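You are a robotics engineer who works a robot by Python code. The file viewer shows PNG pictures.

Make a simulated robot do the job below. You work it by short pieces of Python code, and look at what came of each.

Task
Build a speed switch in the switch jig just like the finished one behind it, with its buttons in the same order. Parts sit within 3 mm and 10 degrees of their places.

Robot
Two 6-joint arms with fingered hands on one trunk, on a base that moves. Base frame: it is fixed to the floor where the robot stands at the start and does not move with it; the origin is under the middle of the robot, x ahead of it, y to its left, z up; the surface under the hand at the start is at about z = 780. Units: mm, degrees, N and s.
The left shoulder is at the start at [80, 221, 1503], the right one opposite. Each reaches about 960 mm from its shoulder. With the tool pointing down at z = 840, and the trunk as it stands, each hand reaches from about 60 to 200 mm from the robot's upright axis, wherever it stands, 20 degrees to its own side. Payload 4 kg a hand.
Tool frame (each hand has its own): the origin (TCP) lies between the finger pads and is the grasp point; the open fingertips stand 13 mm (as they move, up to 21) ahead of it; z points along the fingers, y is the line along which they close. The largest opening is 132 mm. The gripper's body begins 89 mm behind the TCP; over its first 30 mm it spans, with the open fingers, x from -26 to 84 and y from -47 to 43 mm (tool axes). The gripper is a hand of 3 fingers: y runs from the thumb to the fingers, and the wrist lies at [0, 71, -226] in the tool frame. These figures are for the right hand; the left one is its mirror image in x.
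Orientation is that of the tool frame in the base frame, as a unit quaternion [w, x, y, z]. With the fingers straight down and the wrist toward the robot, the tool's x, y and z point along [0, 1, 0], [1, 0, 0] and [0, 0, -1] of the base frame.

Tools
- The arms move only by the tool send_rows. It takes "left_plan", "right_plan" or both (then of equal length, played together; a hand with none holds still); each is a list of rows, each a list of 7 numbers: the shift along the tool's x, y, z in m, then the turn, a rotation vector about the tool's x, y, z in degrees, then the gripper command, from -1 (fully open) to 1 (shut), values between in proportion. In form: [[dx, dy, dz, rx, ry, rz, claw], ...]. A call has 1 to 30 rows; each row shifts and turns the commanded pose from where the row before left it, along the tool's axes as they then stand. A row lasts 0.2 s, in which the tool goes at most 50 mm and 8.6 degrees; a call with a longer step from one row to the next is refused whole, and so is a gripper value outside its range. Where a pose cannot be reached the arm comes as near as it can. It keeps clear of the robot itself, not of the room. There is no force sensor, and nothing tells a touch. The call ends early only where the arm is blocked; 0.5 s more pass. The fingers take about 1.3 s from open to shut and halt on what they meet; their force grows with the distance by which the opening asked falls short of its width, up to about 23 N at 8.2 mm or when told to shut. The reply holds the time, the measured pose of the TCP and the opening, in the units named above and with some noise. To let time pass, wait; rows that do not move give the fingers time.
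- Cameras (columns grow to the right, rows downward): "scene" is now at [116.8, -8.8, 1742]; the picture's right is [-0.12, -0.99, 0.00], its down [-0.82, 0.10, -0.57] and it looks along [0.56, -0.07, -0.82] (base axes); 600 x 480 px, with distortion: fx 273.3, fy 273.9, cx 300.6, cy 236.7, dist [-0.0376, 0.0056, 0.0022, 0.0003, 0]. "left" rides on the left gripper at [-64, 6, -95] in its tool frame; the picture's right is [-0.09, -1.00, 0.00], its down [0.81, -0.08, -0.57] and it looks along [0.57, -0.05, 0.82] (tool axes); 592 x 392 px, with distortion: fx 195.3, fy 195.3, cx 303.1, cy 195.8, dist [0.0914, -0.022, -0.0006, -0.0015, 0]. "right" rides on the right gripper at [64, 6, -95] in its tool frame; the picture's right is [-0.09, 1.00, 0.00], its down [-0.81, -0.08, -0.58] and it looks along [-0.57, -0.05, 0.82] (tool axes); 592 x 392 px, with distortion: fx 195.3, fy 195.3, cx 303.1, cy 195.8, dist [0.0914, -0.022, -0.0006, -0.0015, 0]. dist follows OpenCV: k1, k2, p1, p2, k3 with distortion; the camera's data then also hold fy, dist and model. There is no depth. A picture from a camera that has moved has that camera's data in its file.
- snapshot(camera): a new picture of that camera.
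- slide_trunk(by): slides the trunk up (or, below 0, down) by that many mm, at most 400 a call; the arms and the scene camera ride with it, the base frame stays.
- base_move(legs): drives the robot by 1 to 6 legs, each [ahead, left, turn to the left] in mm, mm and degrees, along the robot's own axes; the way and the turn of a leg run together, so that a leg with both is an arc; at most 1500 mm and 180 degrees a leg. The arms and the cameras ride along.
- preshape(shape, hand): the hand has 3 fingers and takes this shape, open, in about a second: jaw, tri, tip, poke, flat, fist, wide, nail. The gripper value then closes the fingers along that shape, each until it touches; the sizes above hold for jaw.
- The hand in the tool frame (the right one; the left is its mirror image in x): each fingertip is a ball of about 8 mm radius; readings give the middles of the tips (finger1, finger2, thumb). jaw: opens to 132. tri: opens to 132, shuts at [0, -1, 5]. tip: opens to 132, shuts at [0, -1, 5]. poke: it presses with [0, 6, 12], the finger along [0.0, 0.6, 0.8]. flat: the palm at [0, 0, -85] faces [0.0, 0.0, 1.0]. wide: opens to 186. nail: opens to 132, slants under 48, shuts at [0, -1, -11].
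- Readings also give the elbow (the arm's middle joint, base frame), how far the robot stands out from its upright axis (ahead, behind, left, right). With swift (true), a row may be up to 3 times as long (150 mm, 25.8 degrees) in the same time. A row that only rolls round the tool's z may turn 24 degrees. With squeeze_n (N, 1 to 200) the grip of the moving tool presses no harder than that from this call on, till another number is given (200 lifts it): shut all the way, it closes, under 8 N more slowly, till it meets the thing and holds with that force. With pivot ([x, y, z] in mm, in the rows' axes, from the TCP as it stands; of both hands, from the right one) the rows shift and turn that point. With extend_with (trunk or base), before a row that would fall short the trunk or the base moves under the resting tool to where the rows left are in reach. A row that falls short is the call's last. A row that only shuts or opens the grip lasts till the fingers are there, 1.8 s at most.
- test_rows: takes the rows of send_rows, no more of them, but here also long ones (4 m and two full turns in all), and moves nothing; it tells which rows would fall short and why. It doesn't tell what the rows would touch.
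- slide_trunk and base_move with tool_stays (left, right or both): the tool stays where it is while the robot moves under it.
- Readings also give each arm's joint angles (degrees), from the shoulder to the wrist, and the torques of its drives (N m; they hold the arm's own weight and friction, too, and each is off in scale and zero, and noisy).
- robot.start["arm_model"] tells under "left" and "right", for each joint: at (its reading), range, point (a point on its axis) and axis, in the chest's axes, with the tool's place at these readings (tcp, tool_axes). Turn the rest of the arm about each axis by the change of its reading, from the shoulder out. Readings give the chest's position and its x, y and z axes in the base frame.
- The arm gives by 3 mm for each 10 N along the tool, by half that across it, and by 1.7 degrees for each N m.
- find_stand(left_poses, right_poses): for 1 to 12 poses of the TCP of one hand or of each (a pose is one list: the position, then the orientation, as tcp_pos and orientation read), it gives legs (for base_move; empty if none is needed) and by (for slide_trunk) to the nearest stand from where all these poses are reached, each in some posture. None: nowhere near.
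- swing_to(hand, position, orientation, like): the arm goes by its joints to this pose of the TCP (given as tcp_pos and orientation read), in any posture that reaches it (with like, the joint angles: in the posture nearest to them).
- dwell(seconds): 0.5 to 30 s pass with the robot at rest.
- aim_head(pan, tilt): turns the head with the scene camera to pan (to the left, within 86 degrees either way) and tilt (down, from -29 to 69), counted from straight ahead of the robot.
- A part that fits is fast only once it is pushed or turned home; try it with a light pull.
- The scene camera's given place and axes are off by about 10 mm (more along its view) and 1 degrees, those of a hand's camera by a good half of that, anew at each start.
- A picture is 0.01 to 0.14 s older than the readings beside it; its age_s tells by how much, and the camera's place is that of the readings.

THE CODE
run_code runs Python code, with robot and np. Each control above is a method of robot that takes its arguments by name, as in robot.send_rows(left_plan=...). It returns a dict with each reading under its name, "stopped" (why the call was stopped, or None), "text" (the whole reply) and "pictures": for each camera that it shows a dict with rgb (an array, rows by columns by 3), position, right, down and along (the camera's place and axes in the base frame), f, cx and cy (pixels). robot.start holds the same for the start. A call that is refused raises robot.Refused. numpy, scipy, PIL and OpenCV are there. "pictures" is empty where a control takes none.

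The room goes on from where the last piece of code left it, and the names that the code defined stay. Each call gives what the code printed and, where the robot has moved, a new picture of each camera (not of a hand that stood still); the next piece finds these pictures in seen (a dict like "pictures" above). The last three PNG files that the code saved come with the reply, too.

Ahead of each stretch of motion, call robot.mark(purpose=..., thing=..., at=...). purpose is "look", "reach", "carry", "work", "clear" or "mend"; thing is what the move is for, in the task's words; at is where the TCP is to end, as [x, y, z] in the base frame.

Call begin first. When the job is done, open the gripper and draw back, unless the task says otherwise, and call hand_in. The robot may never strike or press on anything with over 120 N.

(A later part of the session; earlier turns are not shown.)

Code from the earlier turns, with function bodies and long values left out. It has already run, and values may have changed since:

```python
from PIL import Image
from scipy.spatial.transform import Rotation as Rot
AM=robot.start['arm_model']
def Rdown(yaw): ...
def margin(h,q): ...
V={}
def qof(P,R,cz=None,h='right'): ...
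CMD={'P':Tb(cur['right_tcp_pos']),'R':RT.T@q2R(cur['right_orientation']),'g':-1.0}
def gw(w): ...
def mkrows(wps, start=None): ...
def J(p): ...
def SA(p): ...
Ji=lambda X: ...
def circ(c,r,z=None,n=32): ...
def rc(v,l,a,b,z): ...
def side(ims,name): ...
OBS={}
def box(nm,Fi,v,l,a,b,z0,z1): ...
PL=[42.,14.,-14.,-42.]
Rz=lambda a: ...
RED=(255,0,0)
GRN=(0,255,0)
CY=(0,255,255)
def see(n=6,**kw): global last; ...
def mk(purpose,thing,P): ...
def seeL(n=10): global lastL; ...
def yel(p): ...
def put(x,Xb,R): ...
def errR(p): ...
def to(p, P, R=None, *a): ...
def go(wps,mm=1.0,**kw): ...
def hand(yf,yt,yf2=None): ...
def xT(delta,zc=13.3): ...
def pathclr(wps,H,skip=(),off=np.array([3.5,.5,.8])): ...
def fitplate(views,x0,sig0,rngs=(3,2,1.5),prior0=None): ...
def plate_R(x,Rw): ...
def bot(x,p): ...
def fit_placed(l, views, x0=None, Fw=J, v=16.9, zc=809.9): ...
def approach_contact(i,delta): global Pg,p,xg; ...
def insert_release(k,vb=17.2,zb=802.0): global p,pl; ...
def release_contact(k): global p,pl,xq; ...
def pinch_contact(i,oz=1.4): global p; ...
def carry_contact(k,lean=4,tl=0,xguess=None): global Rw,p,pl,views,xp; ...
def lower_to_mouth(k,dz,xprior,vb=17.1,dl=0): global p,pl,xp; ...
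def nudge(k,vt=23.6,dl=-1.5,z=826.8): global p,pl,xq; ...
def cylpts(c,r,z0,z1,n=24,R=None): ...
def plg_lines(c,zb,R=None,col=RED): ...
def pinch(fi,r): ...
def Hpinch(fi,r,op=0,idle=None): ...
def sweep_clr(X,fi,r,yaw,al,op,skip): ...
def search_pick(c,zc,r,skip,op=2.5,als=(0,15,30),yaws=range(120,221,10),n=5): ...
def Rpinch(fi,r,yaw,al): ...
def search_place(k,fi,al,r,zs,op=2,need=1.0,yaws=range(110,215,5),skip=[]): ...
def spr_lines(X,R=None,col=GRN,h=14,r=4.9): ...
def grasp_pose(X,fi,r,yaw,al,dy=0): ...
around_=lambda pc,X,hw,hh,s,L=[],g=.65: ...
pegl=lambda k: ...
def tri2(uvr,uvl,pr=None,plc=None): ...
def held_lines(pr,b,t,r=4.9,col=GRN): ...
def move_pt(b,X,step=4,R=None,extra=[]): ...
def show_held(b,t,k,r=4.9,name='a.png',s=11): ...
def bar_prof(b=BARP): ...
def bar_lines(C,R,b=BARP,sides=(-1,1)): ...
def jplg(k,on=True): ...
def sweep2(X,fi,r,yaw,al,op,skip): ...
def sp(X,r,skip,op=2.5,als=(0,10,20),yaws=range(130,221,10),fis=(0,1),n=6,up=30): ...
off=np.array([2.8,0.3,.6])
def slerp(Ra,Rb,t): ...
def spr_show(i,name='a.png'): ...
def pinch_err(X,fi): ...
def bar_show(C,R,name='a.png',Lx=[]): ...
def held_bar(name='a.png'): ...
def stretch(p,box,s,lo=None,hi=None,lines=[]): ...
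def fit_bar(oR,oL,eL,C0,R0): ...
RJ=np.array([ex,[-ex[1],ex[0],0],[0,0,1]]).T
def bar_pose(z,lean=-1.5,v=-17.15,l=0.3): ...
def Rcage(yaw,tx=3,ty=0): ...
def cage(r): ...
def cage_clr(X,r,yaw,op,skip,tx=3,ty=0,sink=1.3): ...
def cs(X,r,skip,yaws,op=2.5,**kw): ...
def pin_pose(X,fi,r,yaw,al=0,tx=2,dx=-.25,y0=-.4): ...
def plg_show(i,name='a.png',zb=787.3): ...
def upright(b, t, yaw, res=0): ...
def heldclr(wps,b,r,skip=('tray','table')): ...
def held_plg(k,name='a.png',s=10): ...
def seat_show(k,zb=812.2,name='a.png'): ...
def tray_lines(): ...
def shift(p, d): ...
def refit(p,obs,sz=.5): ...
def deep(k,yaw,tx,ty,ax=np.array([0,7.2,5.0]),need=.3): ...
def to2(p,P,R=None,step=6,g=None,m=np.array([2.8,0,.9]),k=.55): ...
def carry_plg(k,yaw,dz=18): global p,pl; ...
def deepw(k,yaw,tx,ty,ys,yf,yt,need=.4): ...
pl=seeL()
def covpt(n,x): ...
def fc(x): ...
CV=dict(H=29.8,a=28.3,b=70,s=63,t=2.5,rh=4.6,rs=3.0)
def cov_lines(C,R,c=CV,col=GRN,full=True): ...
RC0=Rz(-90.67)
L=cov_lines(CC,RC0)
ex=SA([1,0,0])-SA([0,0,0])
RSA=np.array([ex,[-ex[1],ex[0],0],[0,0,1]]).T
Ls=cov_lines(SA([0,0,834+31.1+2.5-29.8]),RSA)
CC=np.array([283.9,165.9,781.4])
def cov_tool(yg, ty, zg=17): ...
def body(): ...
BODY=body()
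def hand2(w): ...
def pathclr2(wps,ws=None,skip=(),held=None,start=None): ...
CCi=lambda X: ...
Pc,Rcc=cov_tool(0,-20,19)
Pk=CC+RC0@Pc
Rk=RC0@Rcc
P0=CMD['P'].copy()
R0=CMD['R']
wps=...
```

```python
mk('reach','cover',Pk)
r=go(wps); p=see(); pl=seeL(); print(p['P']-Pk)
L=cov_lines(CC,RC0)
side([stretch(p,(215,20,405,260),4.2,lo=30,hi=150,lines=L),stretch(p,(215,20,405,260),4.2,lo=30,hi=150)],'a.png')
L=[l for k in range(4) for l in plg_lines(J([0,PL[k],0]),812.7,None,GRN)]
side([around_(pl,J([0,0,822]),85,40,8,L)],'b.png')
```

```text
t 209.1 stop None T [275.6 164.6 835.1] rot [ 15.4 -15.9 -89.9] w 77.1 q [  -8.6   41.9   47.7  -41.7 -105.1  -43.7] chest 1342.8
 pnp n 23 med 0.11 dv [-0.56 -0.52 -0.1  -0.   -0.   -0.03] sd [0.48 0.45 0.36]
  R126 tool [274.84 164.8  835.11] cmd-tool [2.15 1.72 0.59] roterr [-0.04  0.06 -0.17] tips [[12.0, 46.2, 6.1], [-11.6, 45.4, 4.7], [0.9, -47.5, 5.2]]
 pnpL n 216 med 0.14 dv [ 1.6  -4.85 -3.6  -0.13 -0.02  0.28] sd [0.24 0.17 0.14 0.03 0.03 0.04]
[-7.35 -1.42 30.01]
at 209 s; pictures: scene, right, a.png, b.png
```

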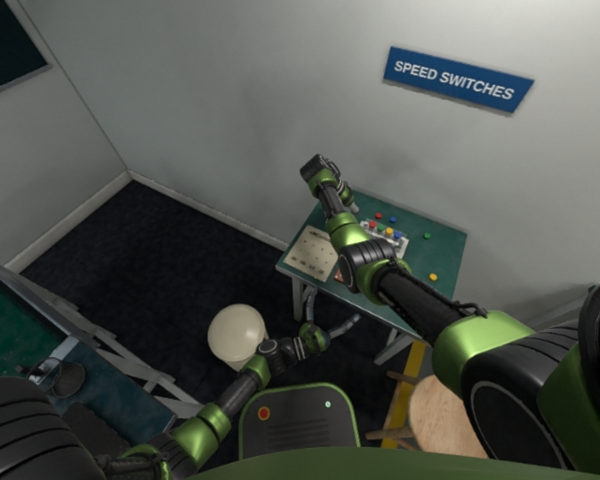

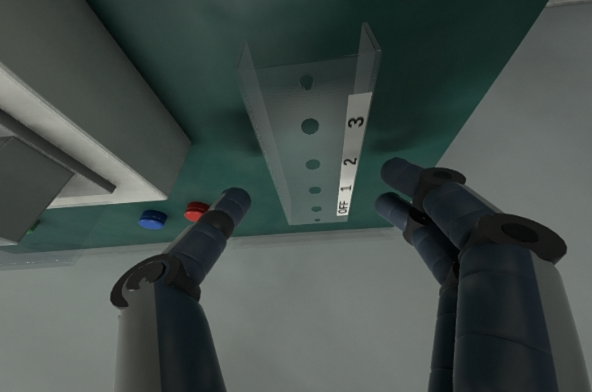

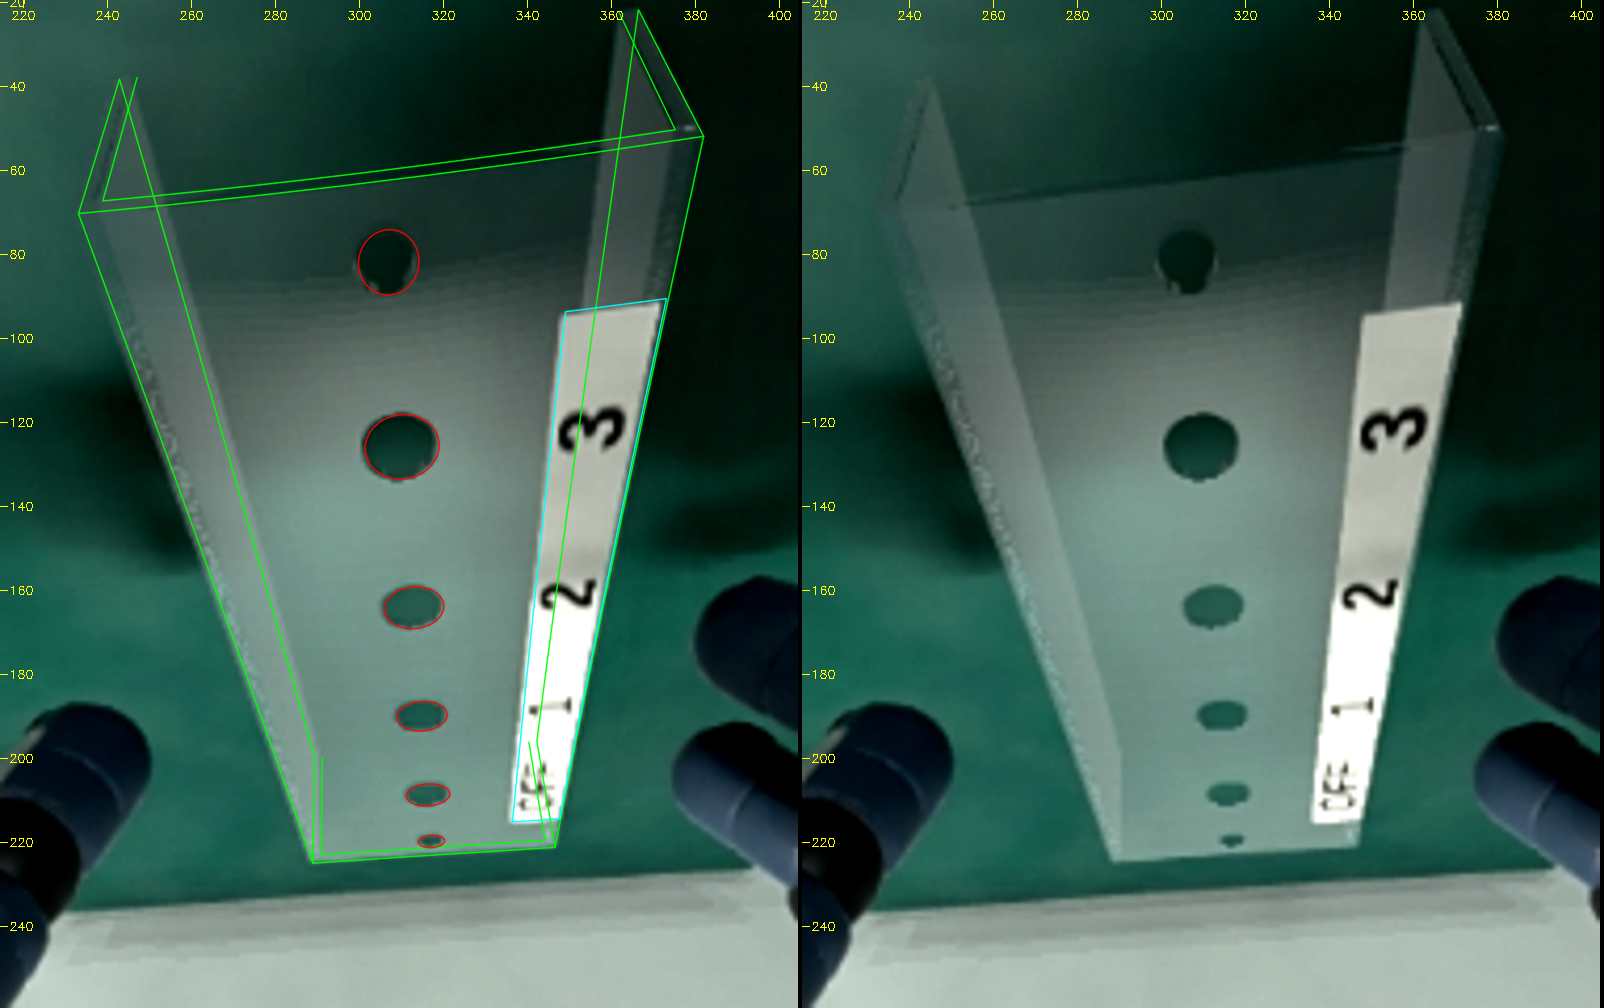

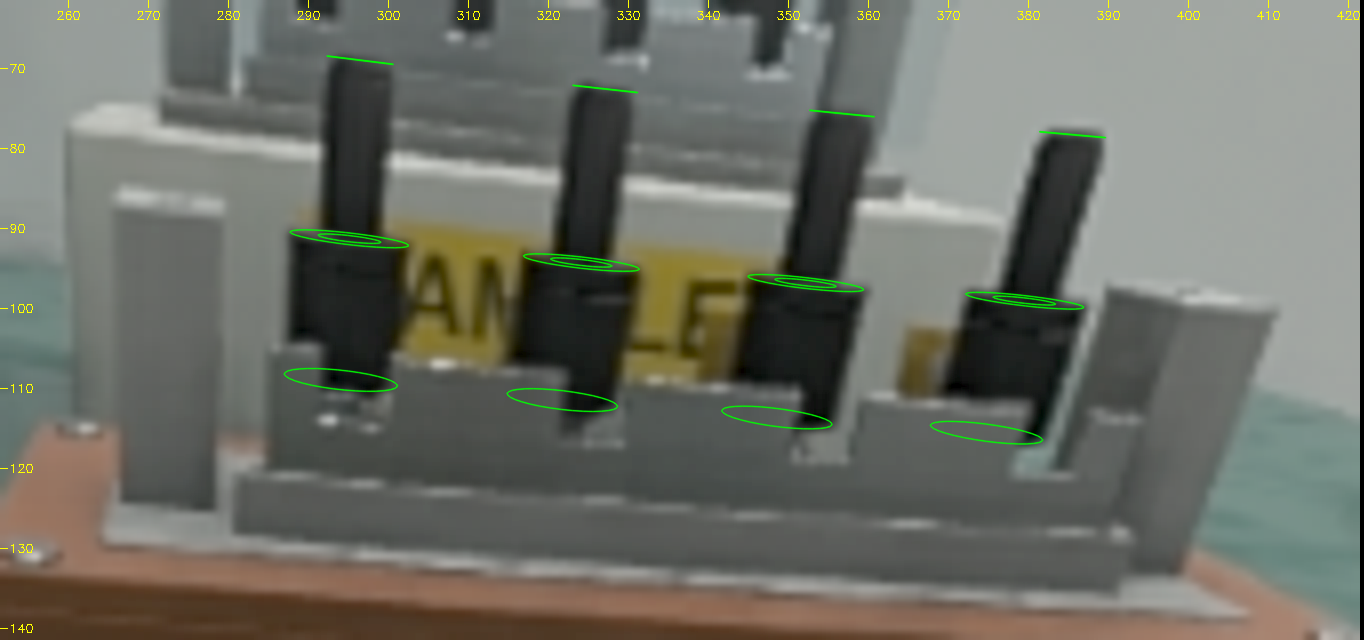

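```python
r=go([to2(p,Pk+[-2,0,10],Rk,12,k=.3),to2(p,Pk,Rk,6,k=.3)]); p=see(); print(p['P']-Pk)
r=go([(None,None,1.0)],squeeze_n=10); p=see()
L=cov_lines(CC,RC0)
side([stretch(p,(215,30,405,280),4,lo=30,hi=150,lines=L),stretch(p,(215,30,405,280),4,lo=30,hi=150)],'a.png')
```

```text
t 210.4 stop None T [284.8 165.4 805.1] rot [ 15.5 -15.8 -89.8] w 77.1 q [ -8.3  45.6  35.8 -40.7 -98.5 -38.5] chest 1342.8
 pnp n 16 med 0.2 dv [-1.3  -1.36  0.27 -0.    0.01 -0.04] sd [0.51 0.51 0.25]
  R127 tool [281.06 166.31 804.73] cmd-tool [3.48 1.11 1.05] roterr [-0.18  0.21 -0.23] tips [[12.0, 46.2, 6.1], [-11.6, 45.4, 4.7], [0.9, -47.5, 5.2]]
[-1.14  0.09 -0.37]
t 212.1 stop None T [284.9 165.4 805.1] rot [ 15.5 -15.8 -89.8] w 53.2 q [ -8.3  45.6  35.7 -40.7 -98.5 -38.4] chest 1342.8
 pnp n 16 med 0.21 dv [-1.3  -1.33  0.2  -0.    0.01 -0.04] sd [0.51 0.51 0.25]
  R128 tool [281.14 166.36 804.65] cmd-tool [3.4  1.06 1.13] roterr [-0.18  0.21 -0.25] tips [[11.6, 33.7, 4.7], [-12.5, 34.2, 5.2], [0.3, -36.1, 3.9]]
at 212 s; pictures: scene, right, a.png
```

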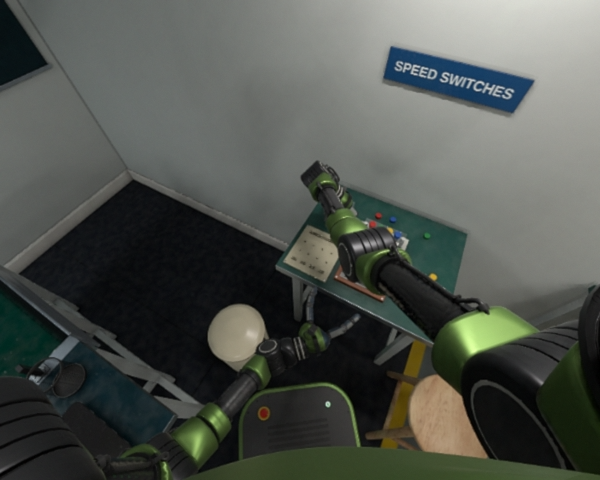

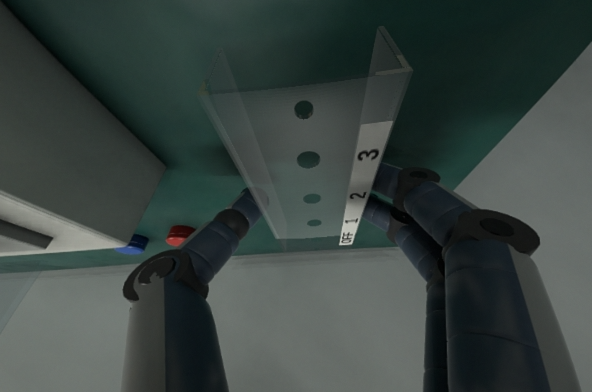

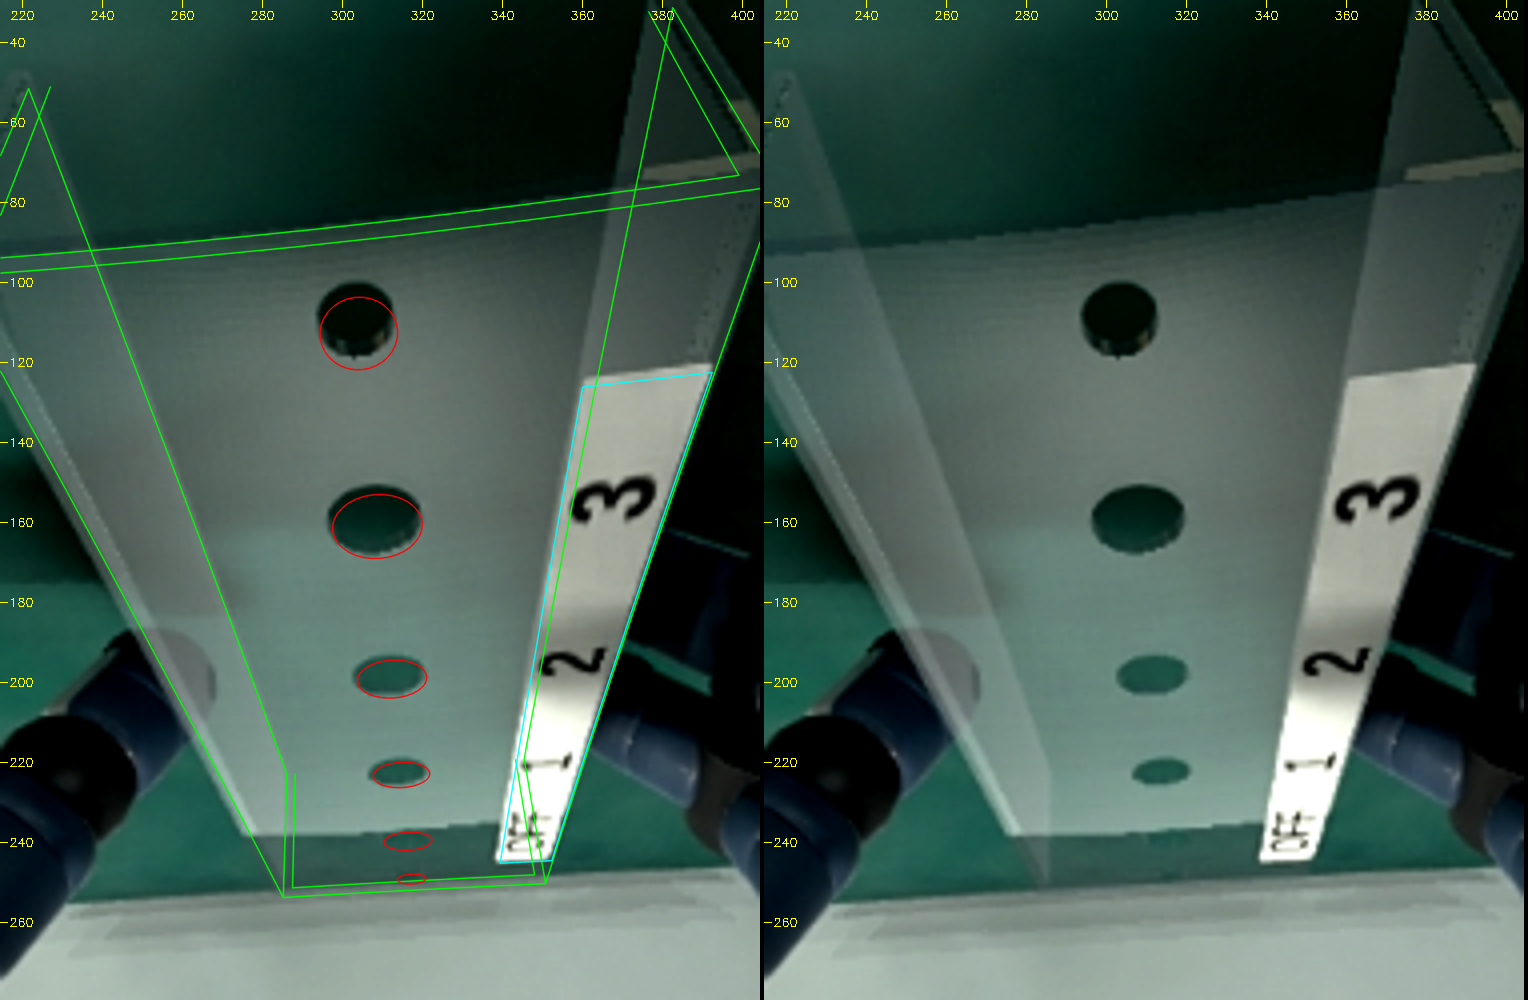

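```python
import inspect
ps=robot.snapshot(camera='scene')['pictures']['scene']
Image.fromarray(ps['rgb']).resize((1200,960),Image.BICUBIC).save('a.png')
p=last
Image.fromarray(V['R128']['rgb']).resize((1184,784),Image.BICUBIC).save('b.png')
print(p['P'],p['R'],off)
print(RJ, J([0,0,801.5]))
```

```text
[281.14 166.36 804.65] [[-0.94  0.01  0.34]
 [ 0.01  1.   -0.01]
 [-0.34 -0.   -0.94]] [2.8 0.3 0.6]
[[ 1.    0.01  0.  ]
 [-0.01  1.    0.  ]
 [ 0.    0.    1.  ]] [ 76.6   -1.97 801.5 ]
at 212 s; pictures: a.png, b.png
```

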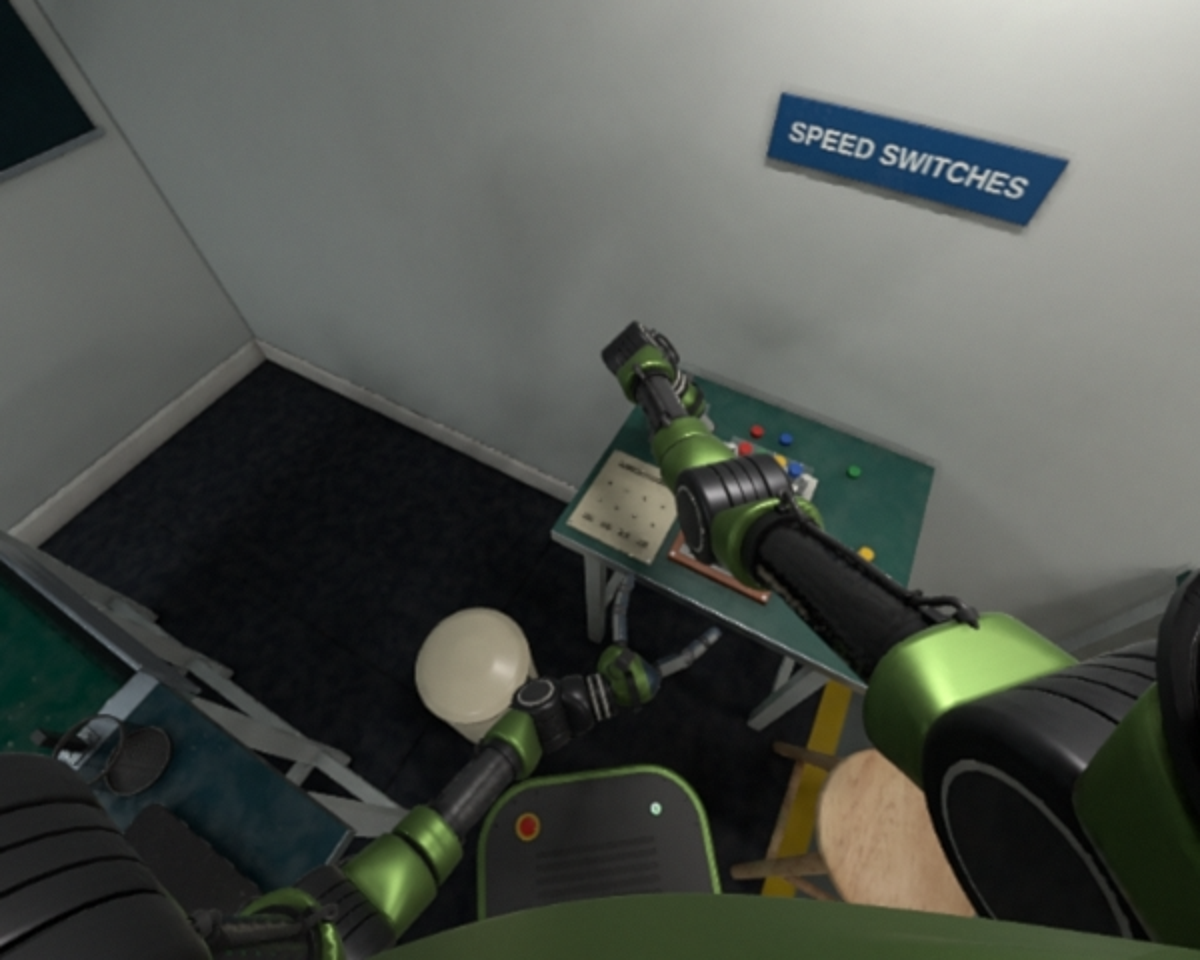

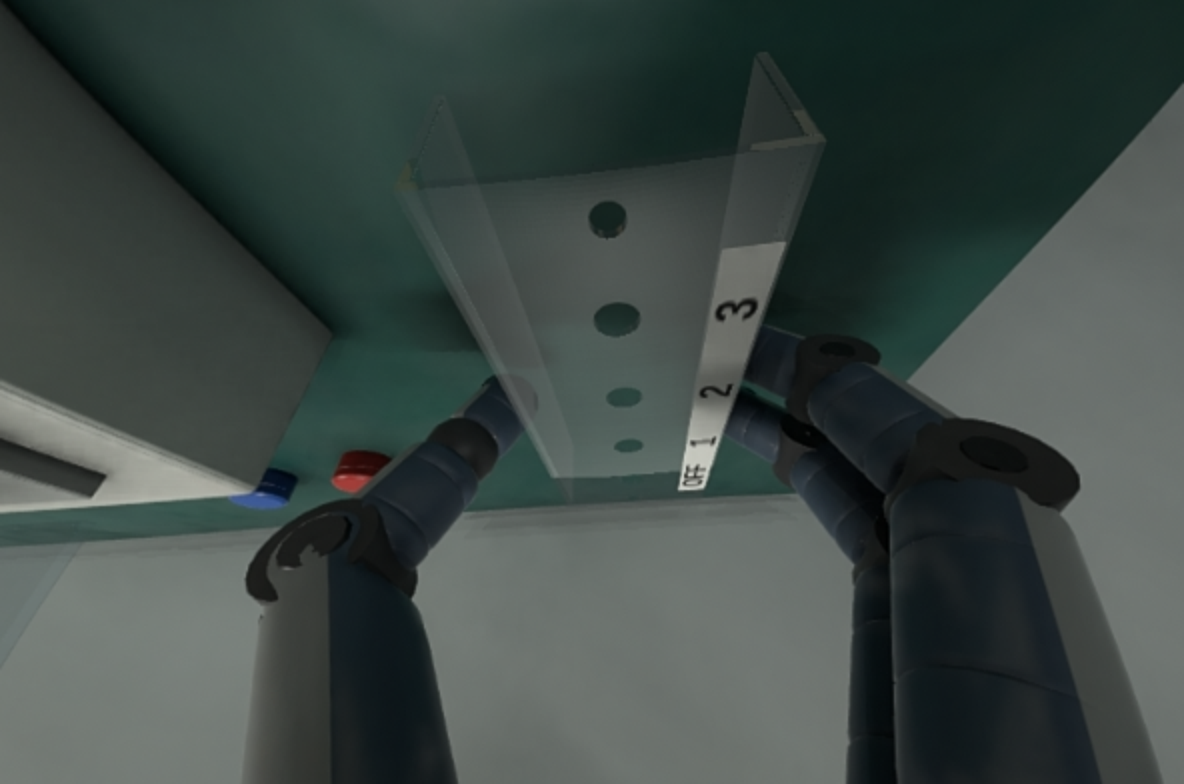

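```python
covOBS=OBS.pop('cover')
pts=[]
for y in np.linspace(-70,70,15):
    for x in (-28.4,28.4):
        for z in (0,15,29.8): pts.append((x,y,z))
pts=np.array(pts)
heldC=(pts-Pc)@Rcc   # tool coords
def covpose(C,yaw): 
    R=Rz(yaw); return np.array(C)+R@Pc+off, R@Rcc
print(Rz(10))
P0,R0=covpose(CC,-90.67); print(P0,CMD['P'],Rot.from_matrix(R0@CMD['R'].T).as_rotvec(degrees=True))
wps=[(CMD['P']+[-2,0,12],None,None,6),(CMD['P']+[-20,0,45],None,None,20),
     covpose((200,165,845),-80)+(None,35,8),covpose((135,130,858),-45)+(None,30,8),covpose((90,50,862),-10)+(None,30,8),covpose((76.6,-2,860),-.55)+(None,20,8)]
pathclr2(wps,ws=53,held=heldC)
```

```text
[[ 0.98 -0.17  0.  ]
 [ 0.17  0.98  0.  ]
 [ 0.    0.    1.  ]]
[284.99 166.52 805.7 ] [284.54 167.42 805.78] [-0.04  0.06 -0.17]
20 clear 12:table 16 20 35 36 34 41 39 38 38 40 45 44 46 42 33 31 34 34 36
 margin [17, 16, 15, 11, 7, 5, 3, 6, 9, 12, 15, 19, 23, 27, 28, 25, 22, 20, 19, 18]
 held 5:table 9:table 13:table 26 40 42 52 47 44 41 35 34 29 26 21 20 23 23 26 29
at 212 s; pictures: none, as the robot has not moved
```

```python
wps=[(CMD['P']+[-2,0,10],None,None,5),(CMD['P']+[-18,0,32],None,None,16),
     covpose((205,165,828),-76)+(None,32,8),covpose((140,135,850),-42)+(None,30,8),covpose((92,55,860),-10)+(None,32,8),covpose((77,8,860),-.55)+(None,26,8),covpose((76.6,-2,857),-.55)+(None,12,8)]
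pathclr2(wps,ws=53,held=heldC)
```

```text
19 clear 11:table 15 18 29 35 33 33 31 31 32 35 40 39 44 35 29 33 38 34
 margin [17, 17, 16, 12, 9, 8, 8, 10, 13, 16, 19, 22, 26, 31, 27, 23, 20, 18, 18]
 held 4:table 8:table 11:table 20 27 27 34 39 38 38 36 34 24 18 17 20 23 29 28
at 212 s; pictures: none, as the robot has not moved
```

```python
mk('carry','cover',J([0,0,801.5])+RJ@Pc)
r=go(wps[:2])
p=see()
Image.fromarray(p['rgb']).resize((1184,784),Image.BICUBIC).save('b.png')
```

```text
t 213.8 stop None T [266.1 166.  837. ] rot [ 15.5 -15.8 -89.8] w 53.2 q [  -9.4   39.9   51.7  -41.9 -107.   -44.5] chest 1342.8
 pnp n 29 med 0.14 dv [-1.4  -0.47 -0.44  0.    0.01 -0.05] sd [0.16 0.28 0.25]
  R129 tool [264.5  165.36 837.4 ] cmd-tool [2.04 2.06 0.38] roterr [-0.11  0.15 -0.28] tips [[11.6, 33.7, 4.7], [-12.5, 34.2, 5.2], [0.3, -36.1, 3.9]]
at 214 s; pictures: scene, right, b.png
```

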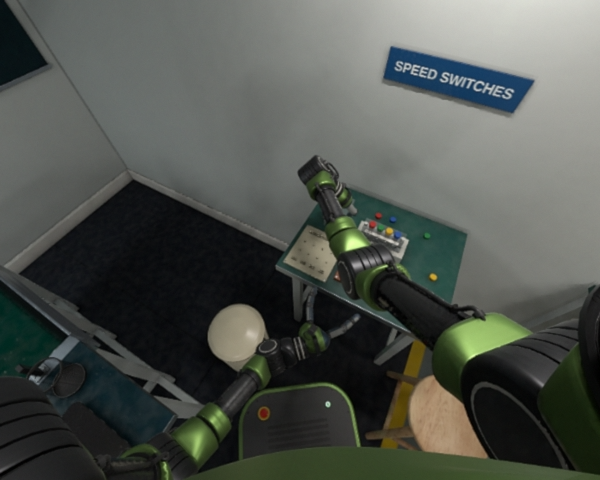

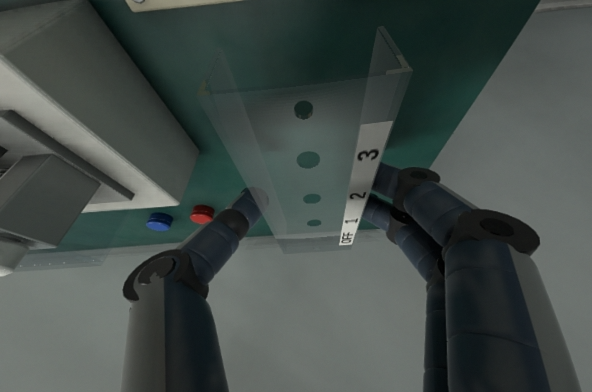

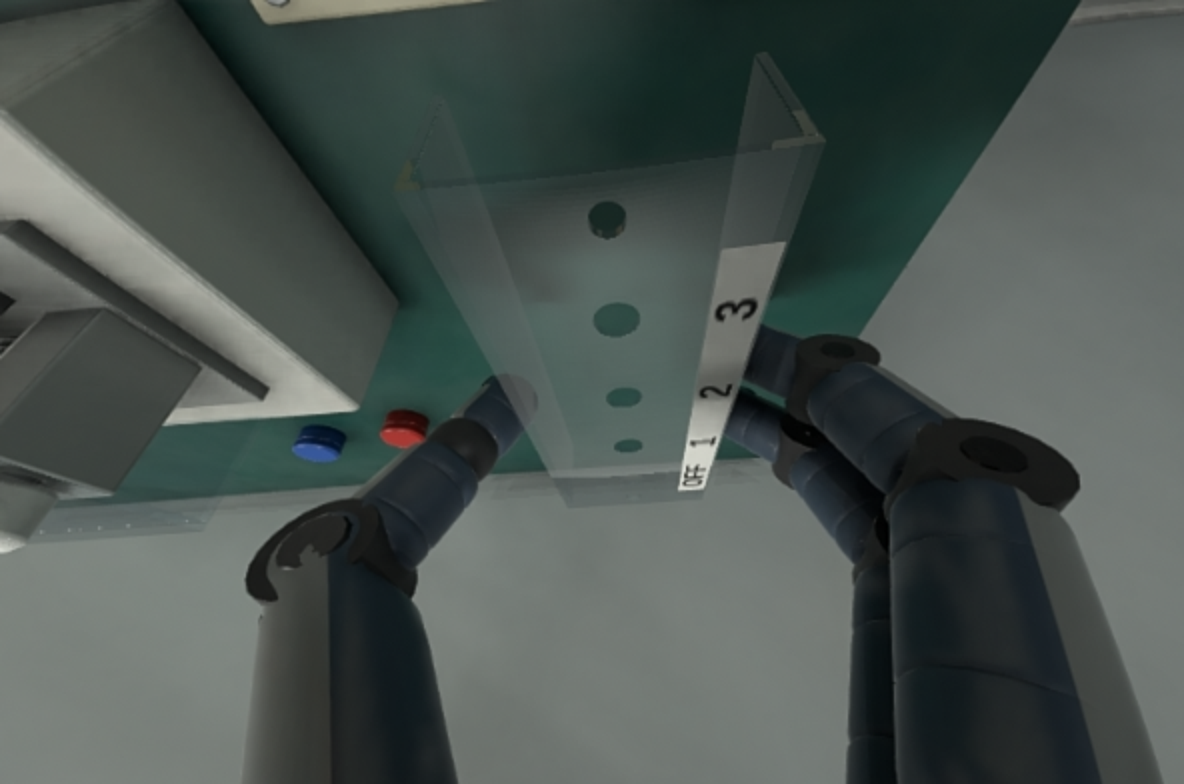

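```python
p=V['R129']
Rcov=p['R']@Rcc.T; Ccov=p['P']-Rcov@Pc
a=stretch(p,(190,15,430,260),4,lines=cov_lines(Ccov,Rcov))
Image.fromarray(a).save('a.png')
a=stretch(p,(280,90,340,170),12); b=stretch(p,(285,175,365,255),12)
Image.fromarray(np.concatenate([a,b],1)).save('b.png')
```

```text
at 214 s; pictures: a.png, b.png
```

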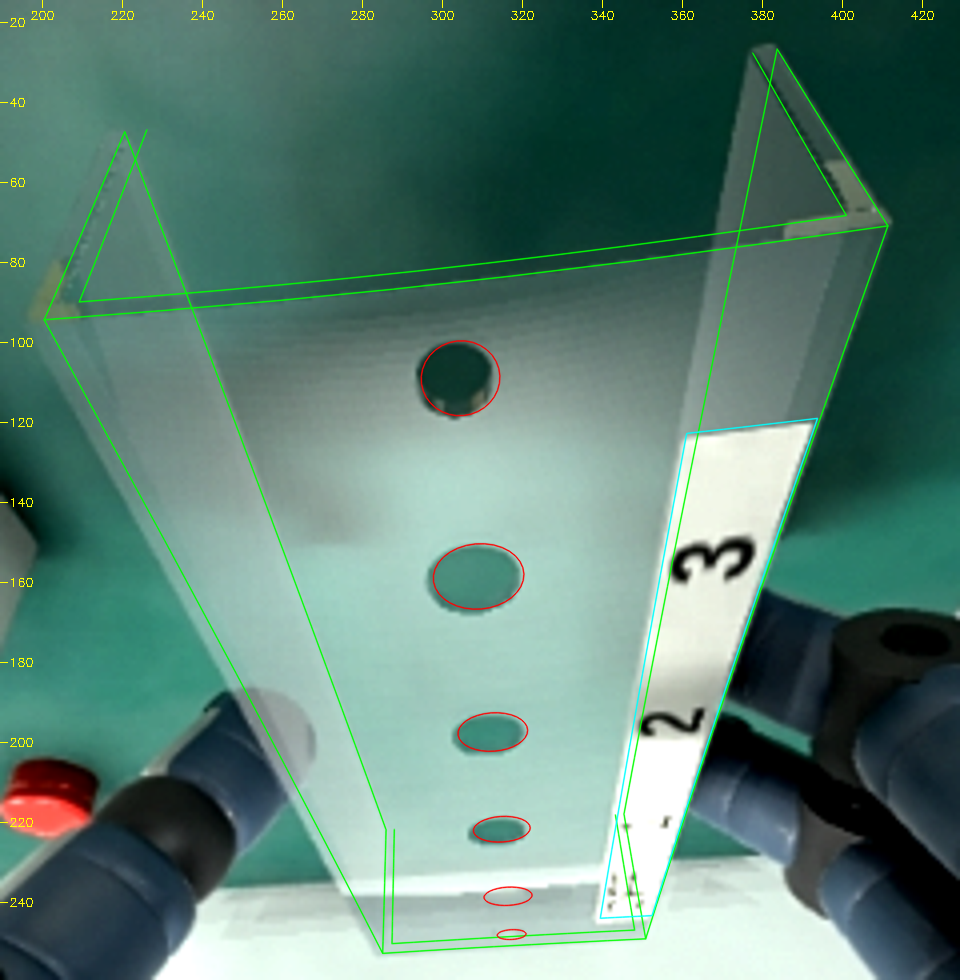

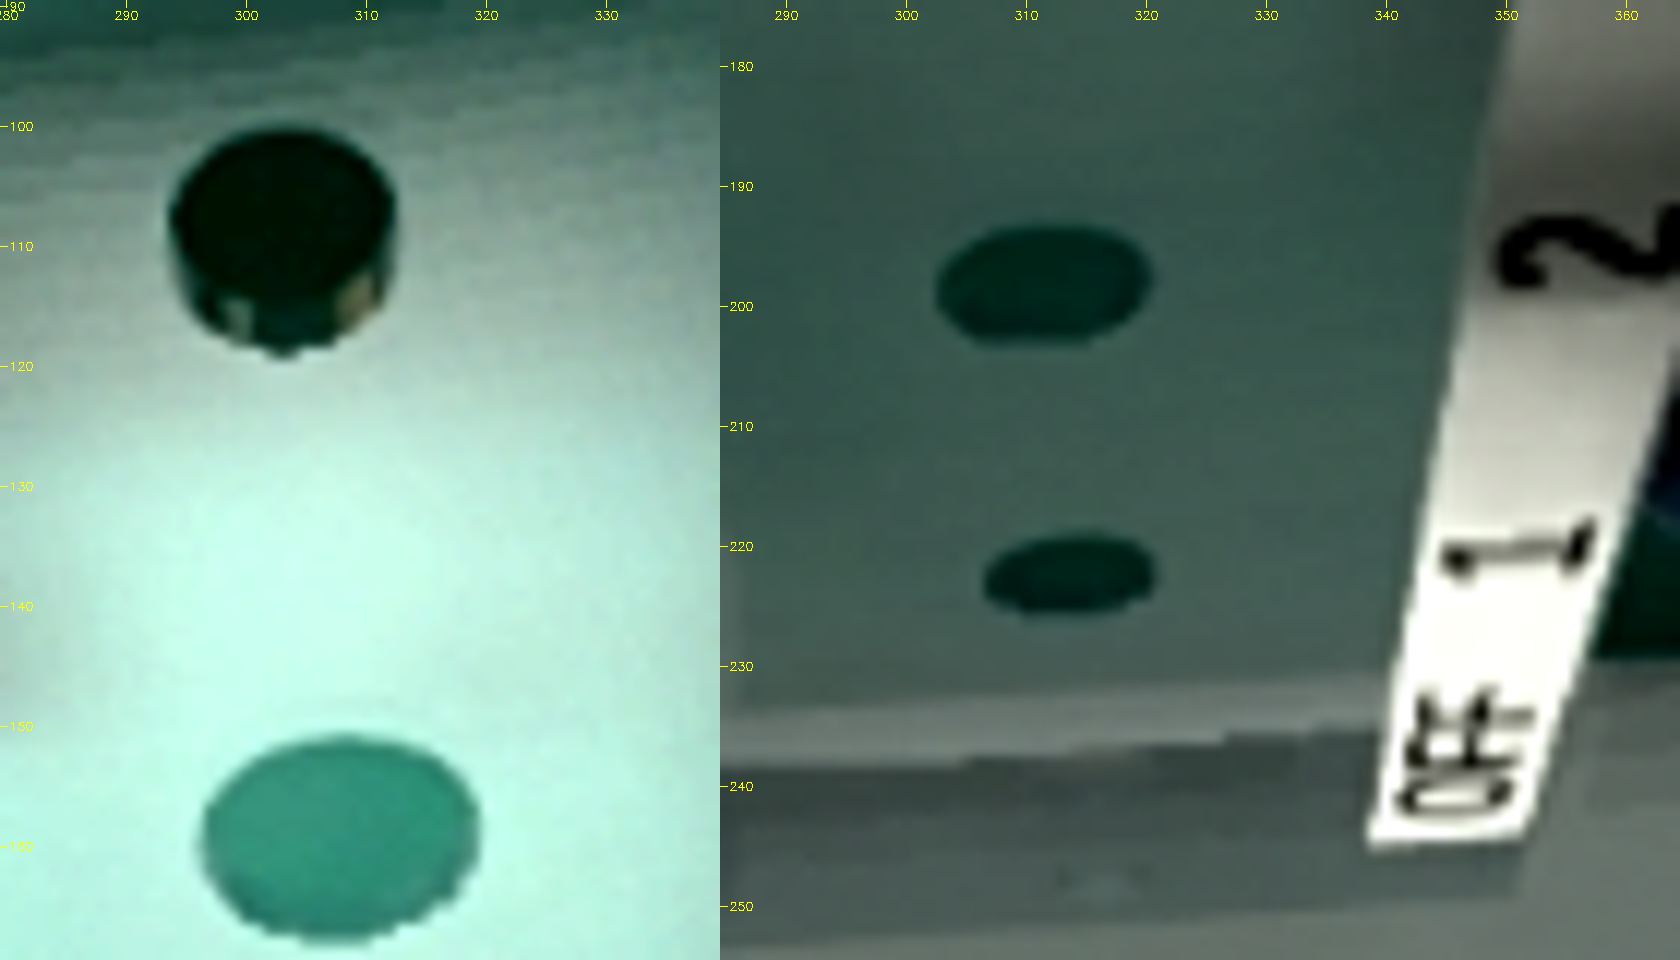

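```python
r=go(wps[2:])
p=see(); pl=seeL()
Rcov=p['R']@Rcc.T; Ccov=p['P']-Rcov@Pc
print(Ji(Ccov),Rot.from_matrix(RJ.T@Rcov).as_rotvec(degrees=True))
Image.fromarray(p['rgb']).resize((1184,784),Image.BICUBIC).save('a.png')
Image.fromarray(pl['rgb']).resize((1184,784),Image.BICUBIC).save('b.png')
```

```text
t 217.3 stop None T [ 79.8  -5.1 881.2] rot [20.   0.  -0.4] w 53.2 q [  11.7  -11.9  129.7   -1.2  -73.9 -148.9] chest 1342.9
 pnp n 239 med 0.1 dv [-0.29  0.19 -1.15  0.09  0.04  0.1 ] sd [0.18 0.13 0.12]
  R130 tool [ 77.83  -3.85 881.94] cmd-tool [ 1.25  0.45 -0.64] roterr [0.12 0.01 0.12] tips [[11.6, 33.7, 4.7], [-12.5, 34.2, 5.2], [0.3, -36.1, 3.9]]
 pnpL n 232 med 0.11 dv [ 1.65 -4.72 -3.85 -0.12  0.    0.29] sd [0.23 0.16 0.14 0.02 0.03 0.04]
[  1.54  -0.11 858.24] [0.12 0.01 0.12]
at 217 s; pictures: scene, right, a.png, b.png
```

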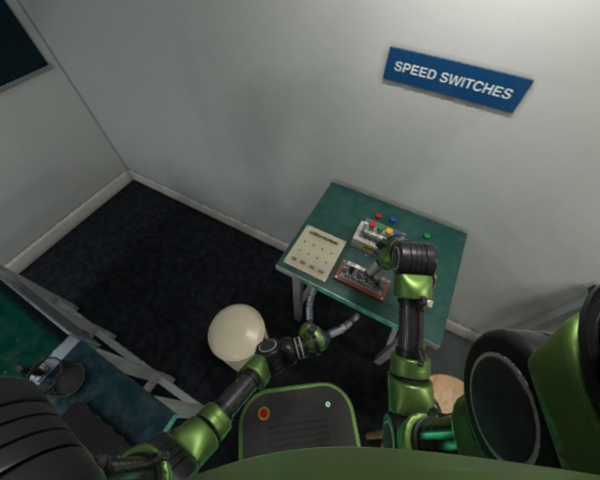

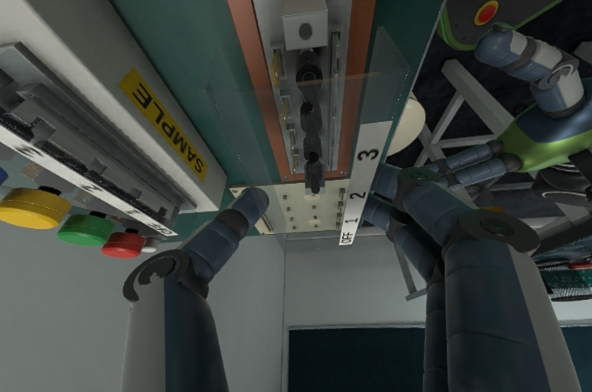

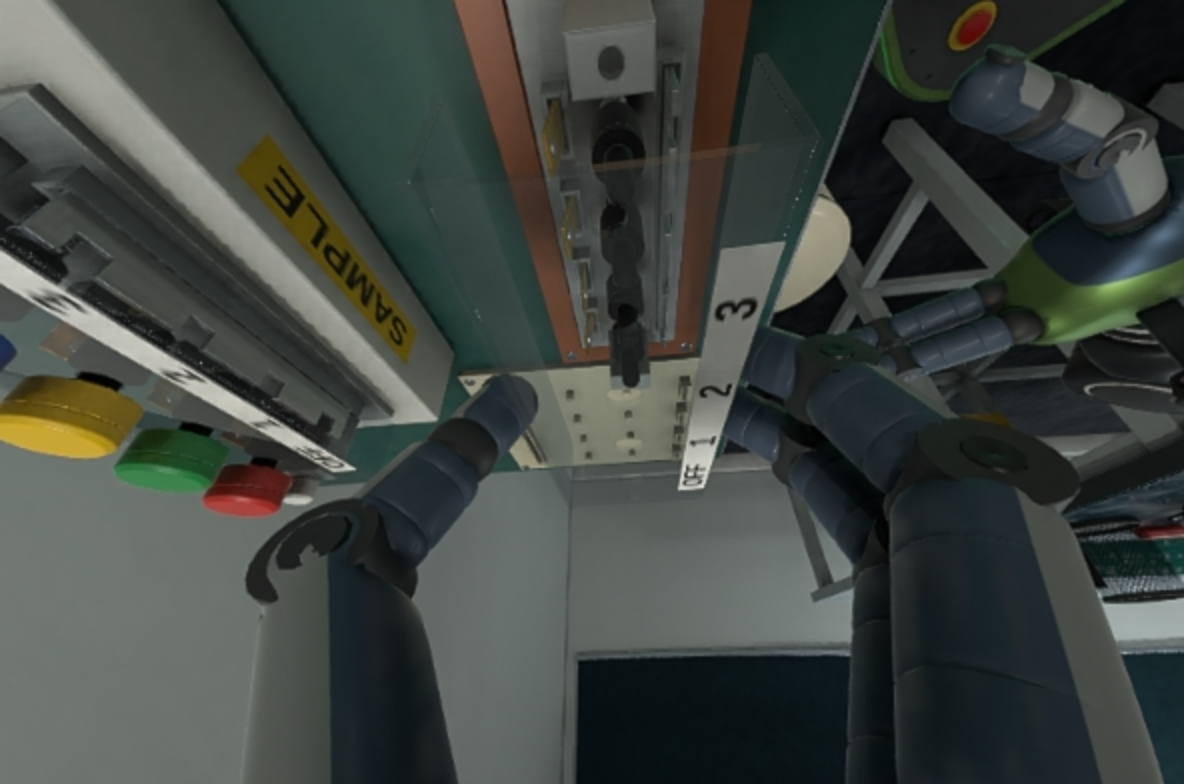

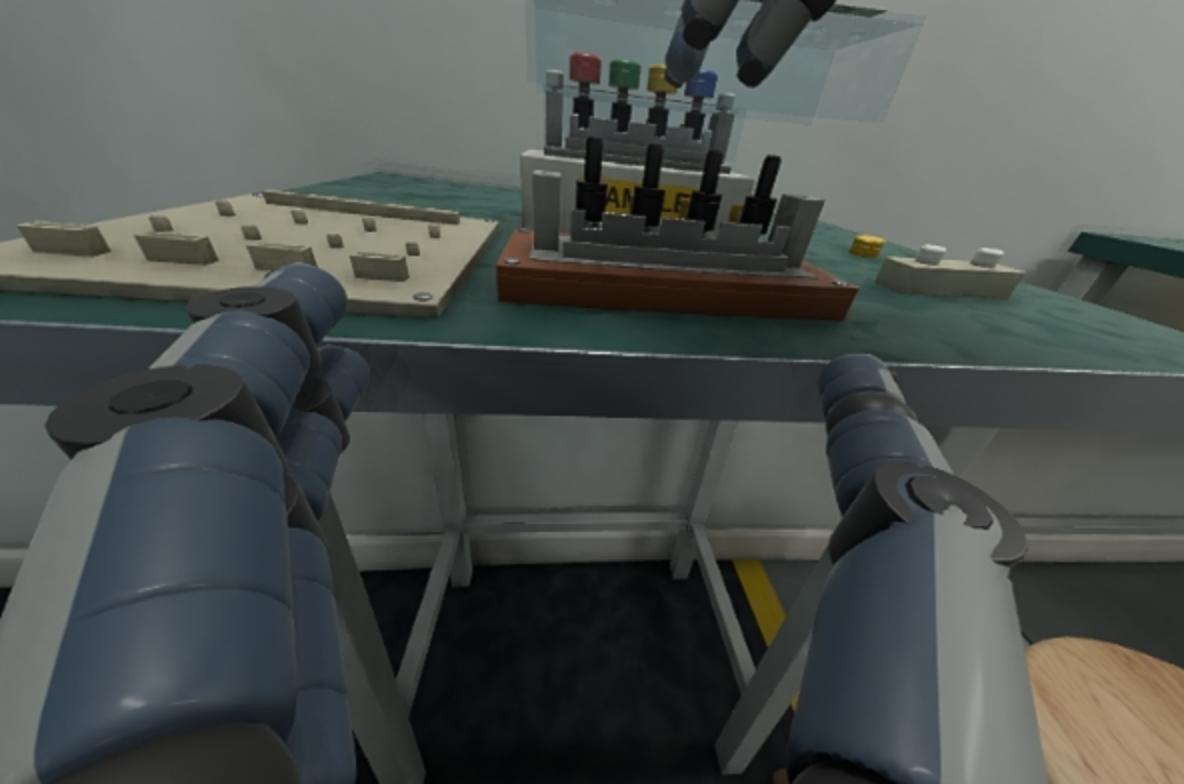

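```python
a=stretch(pl,(250,0,480,150),6,lines=cov_lines(Ccov,Rcov))
Image.fromarray(a).save('a.png')
a=stretch(pl,(250,0,480,150),6)
Image.fromarray(a).save('b.png')
L=[(J(circ((0,l,844.7),3.6)) if False else np.array([J(x) for x in circ((0,l,844.7),3.6)]),CY) for l in PL]+[(np.array([J(x) for x in circ((0,l,829.3),2.5)]),CY) for l in (-62.8,62.8)]
a=stretch(p,(250,0,380,250),5,lines=L+cov_lines(Ccov,Rcov)); b=stretch(p,(250,0,380,250),5)
Image.fromarray(np.concatenate([a,b],1)).save('c.png')
```

```text
at 217 s; pictures: a.png, b.png, c.png
```

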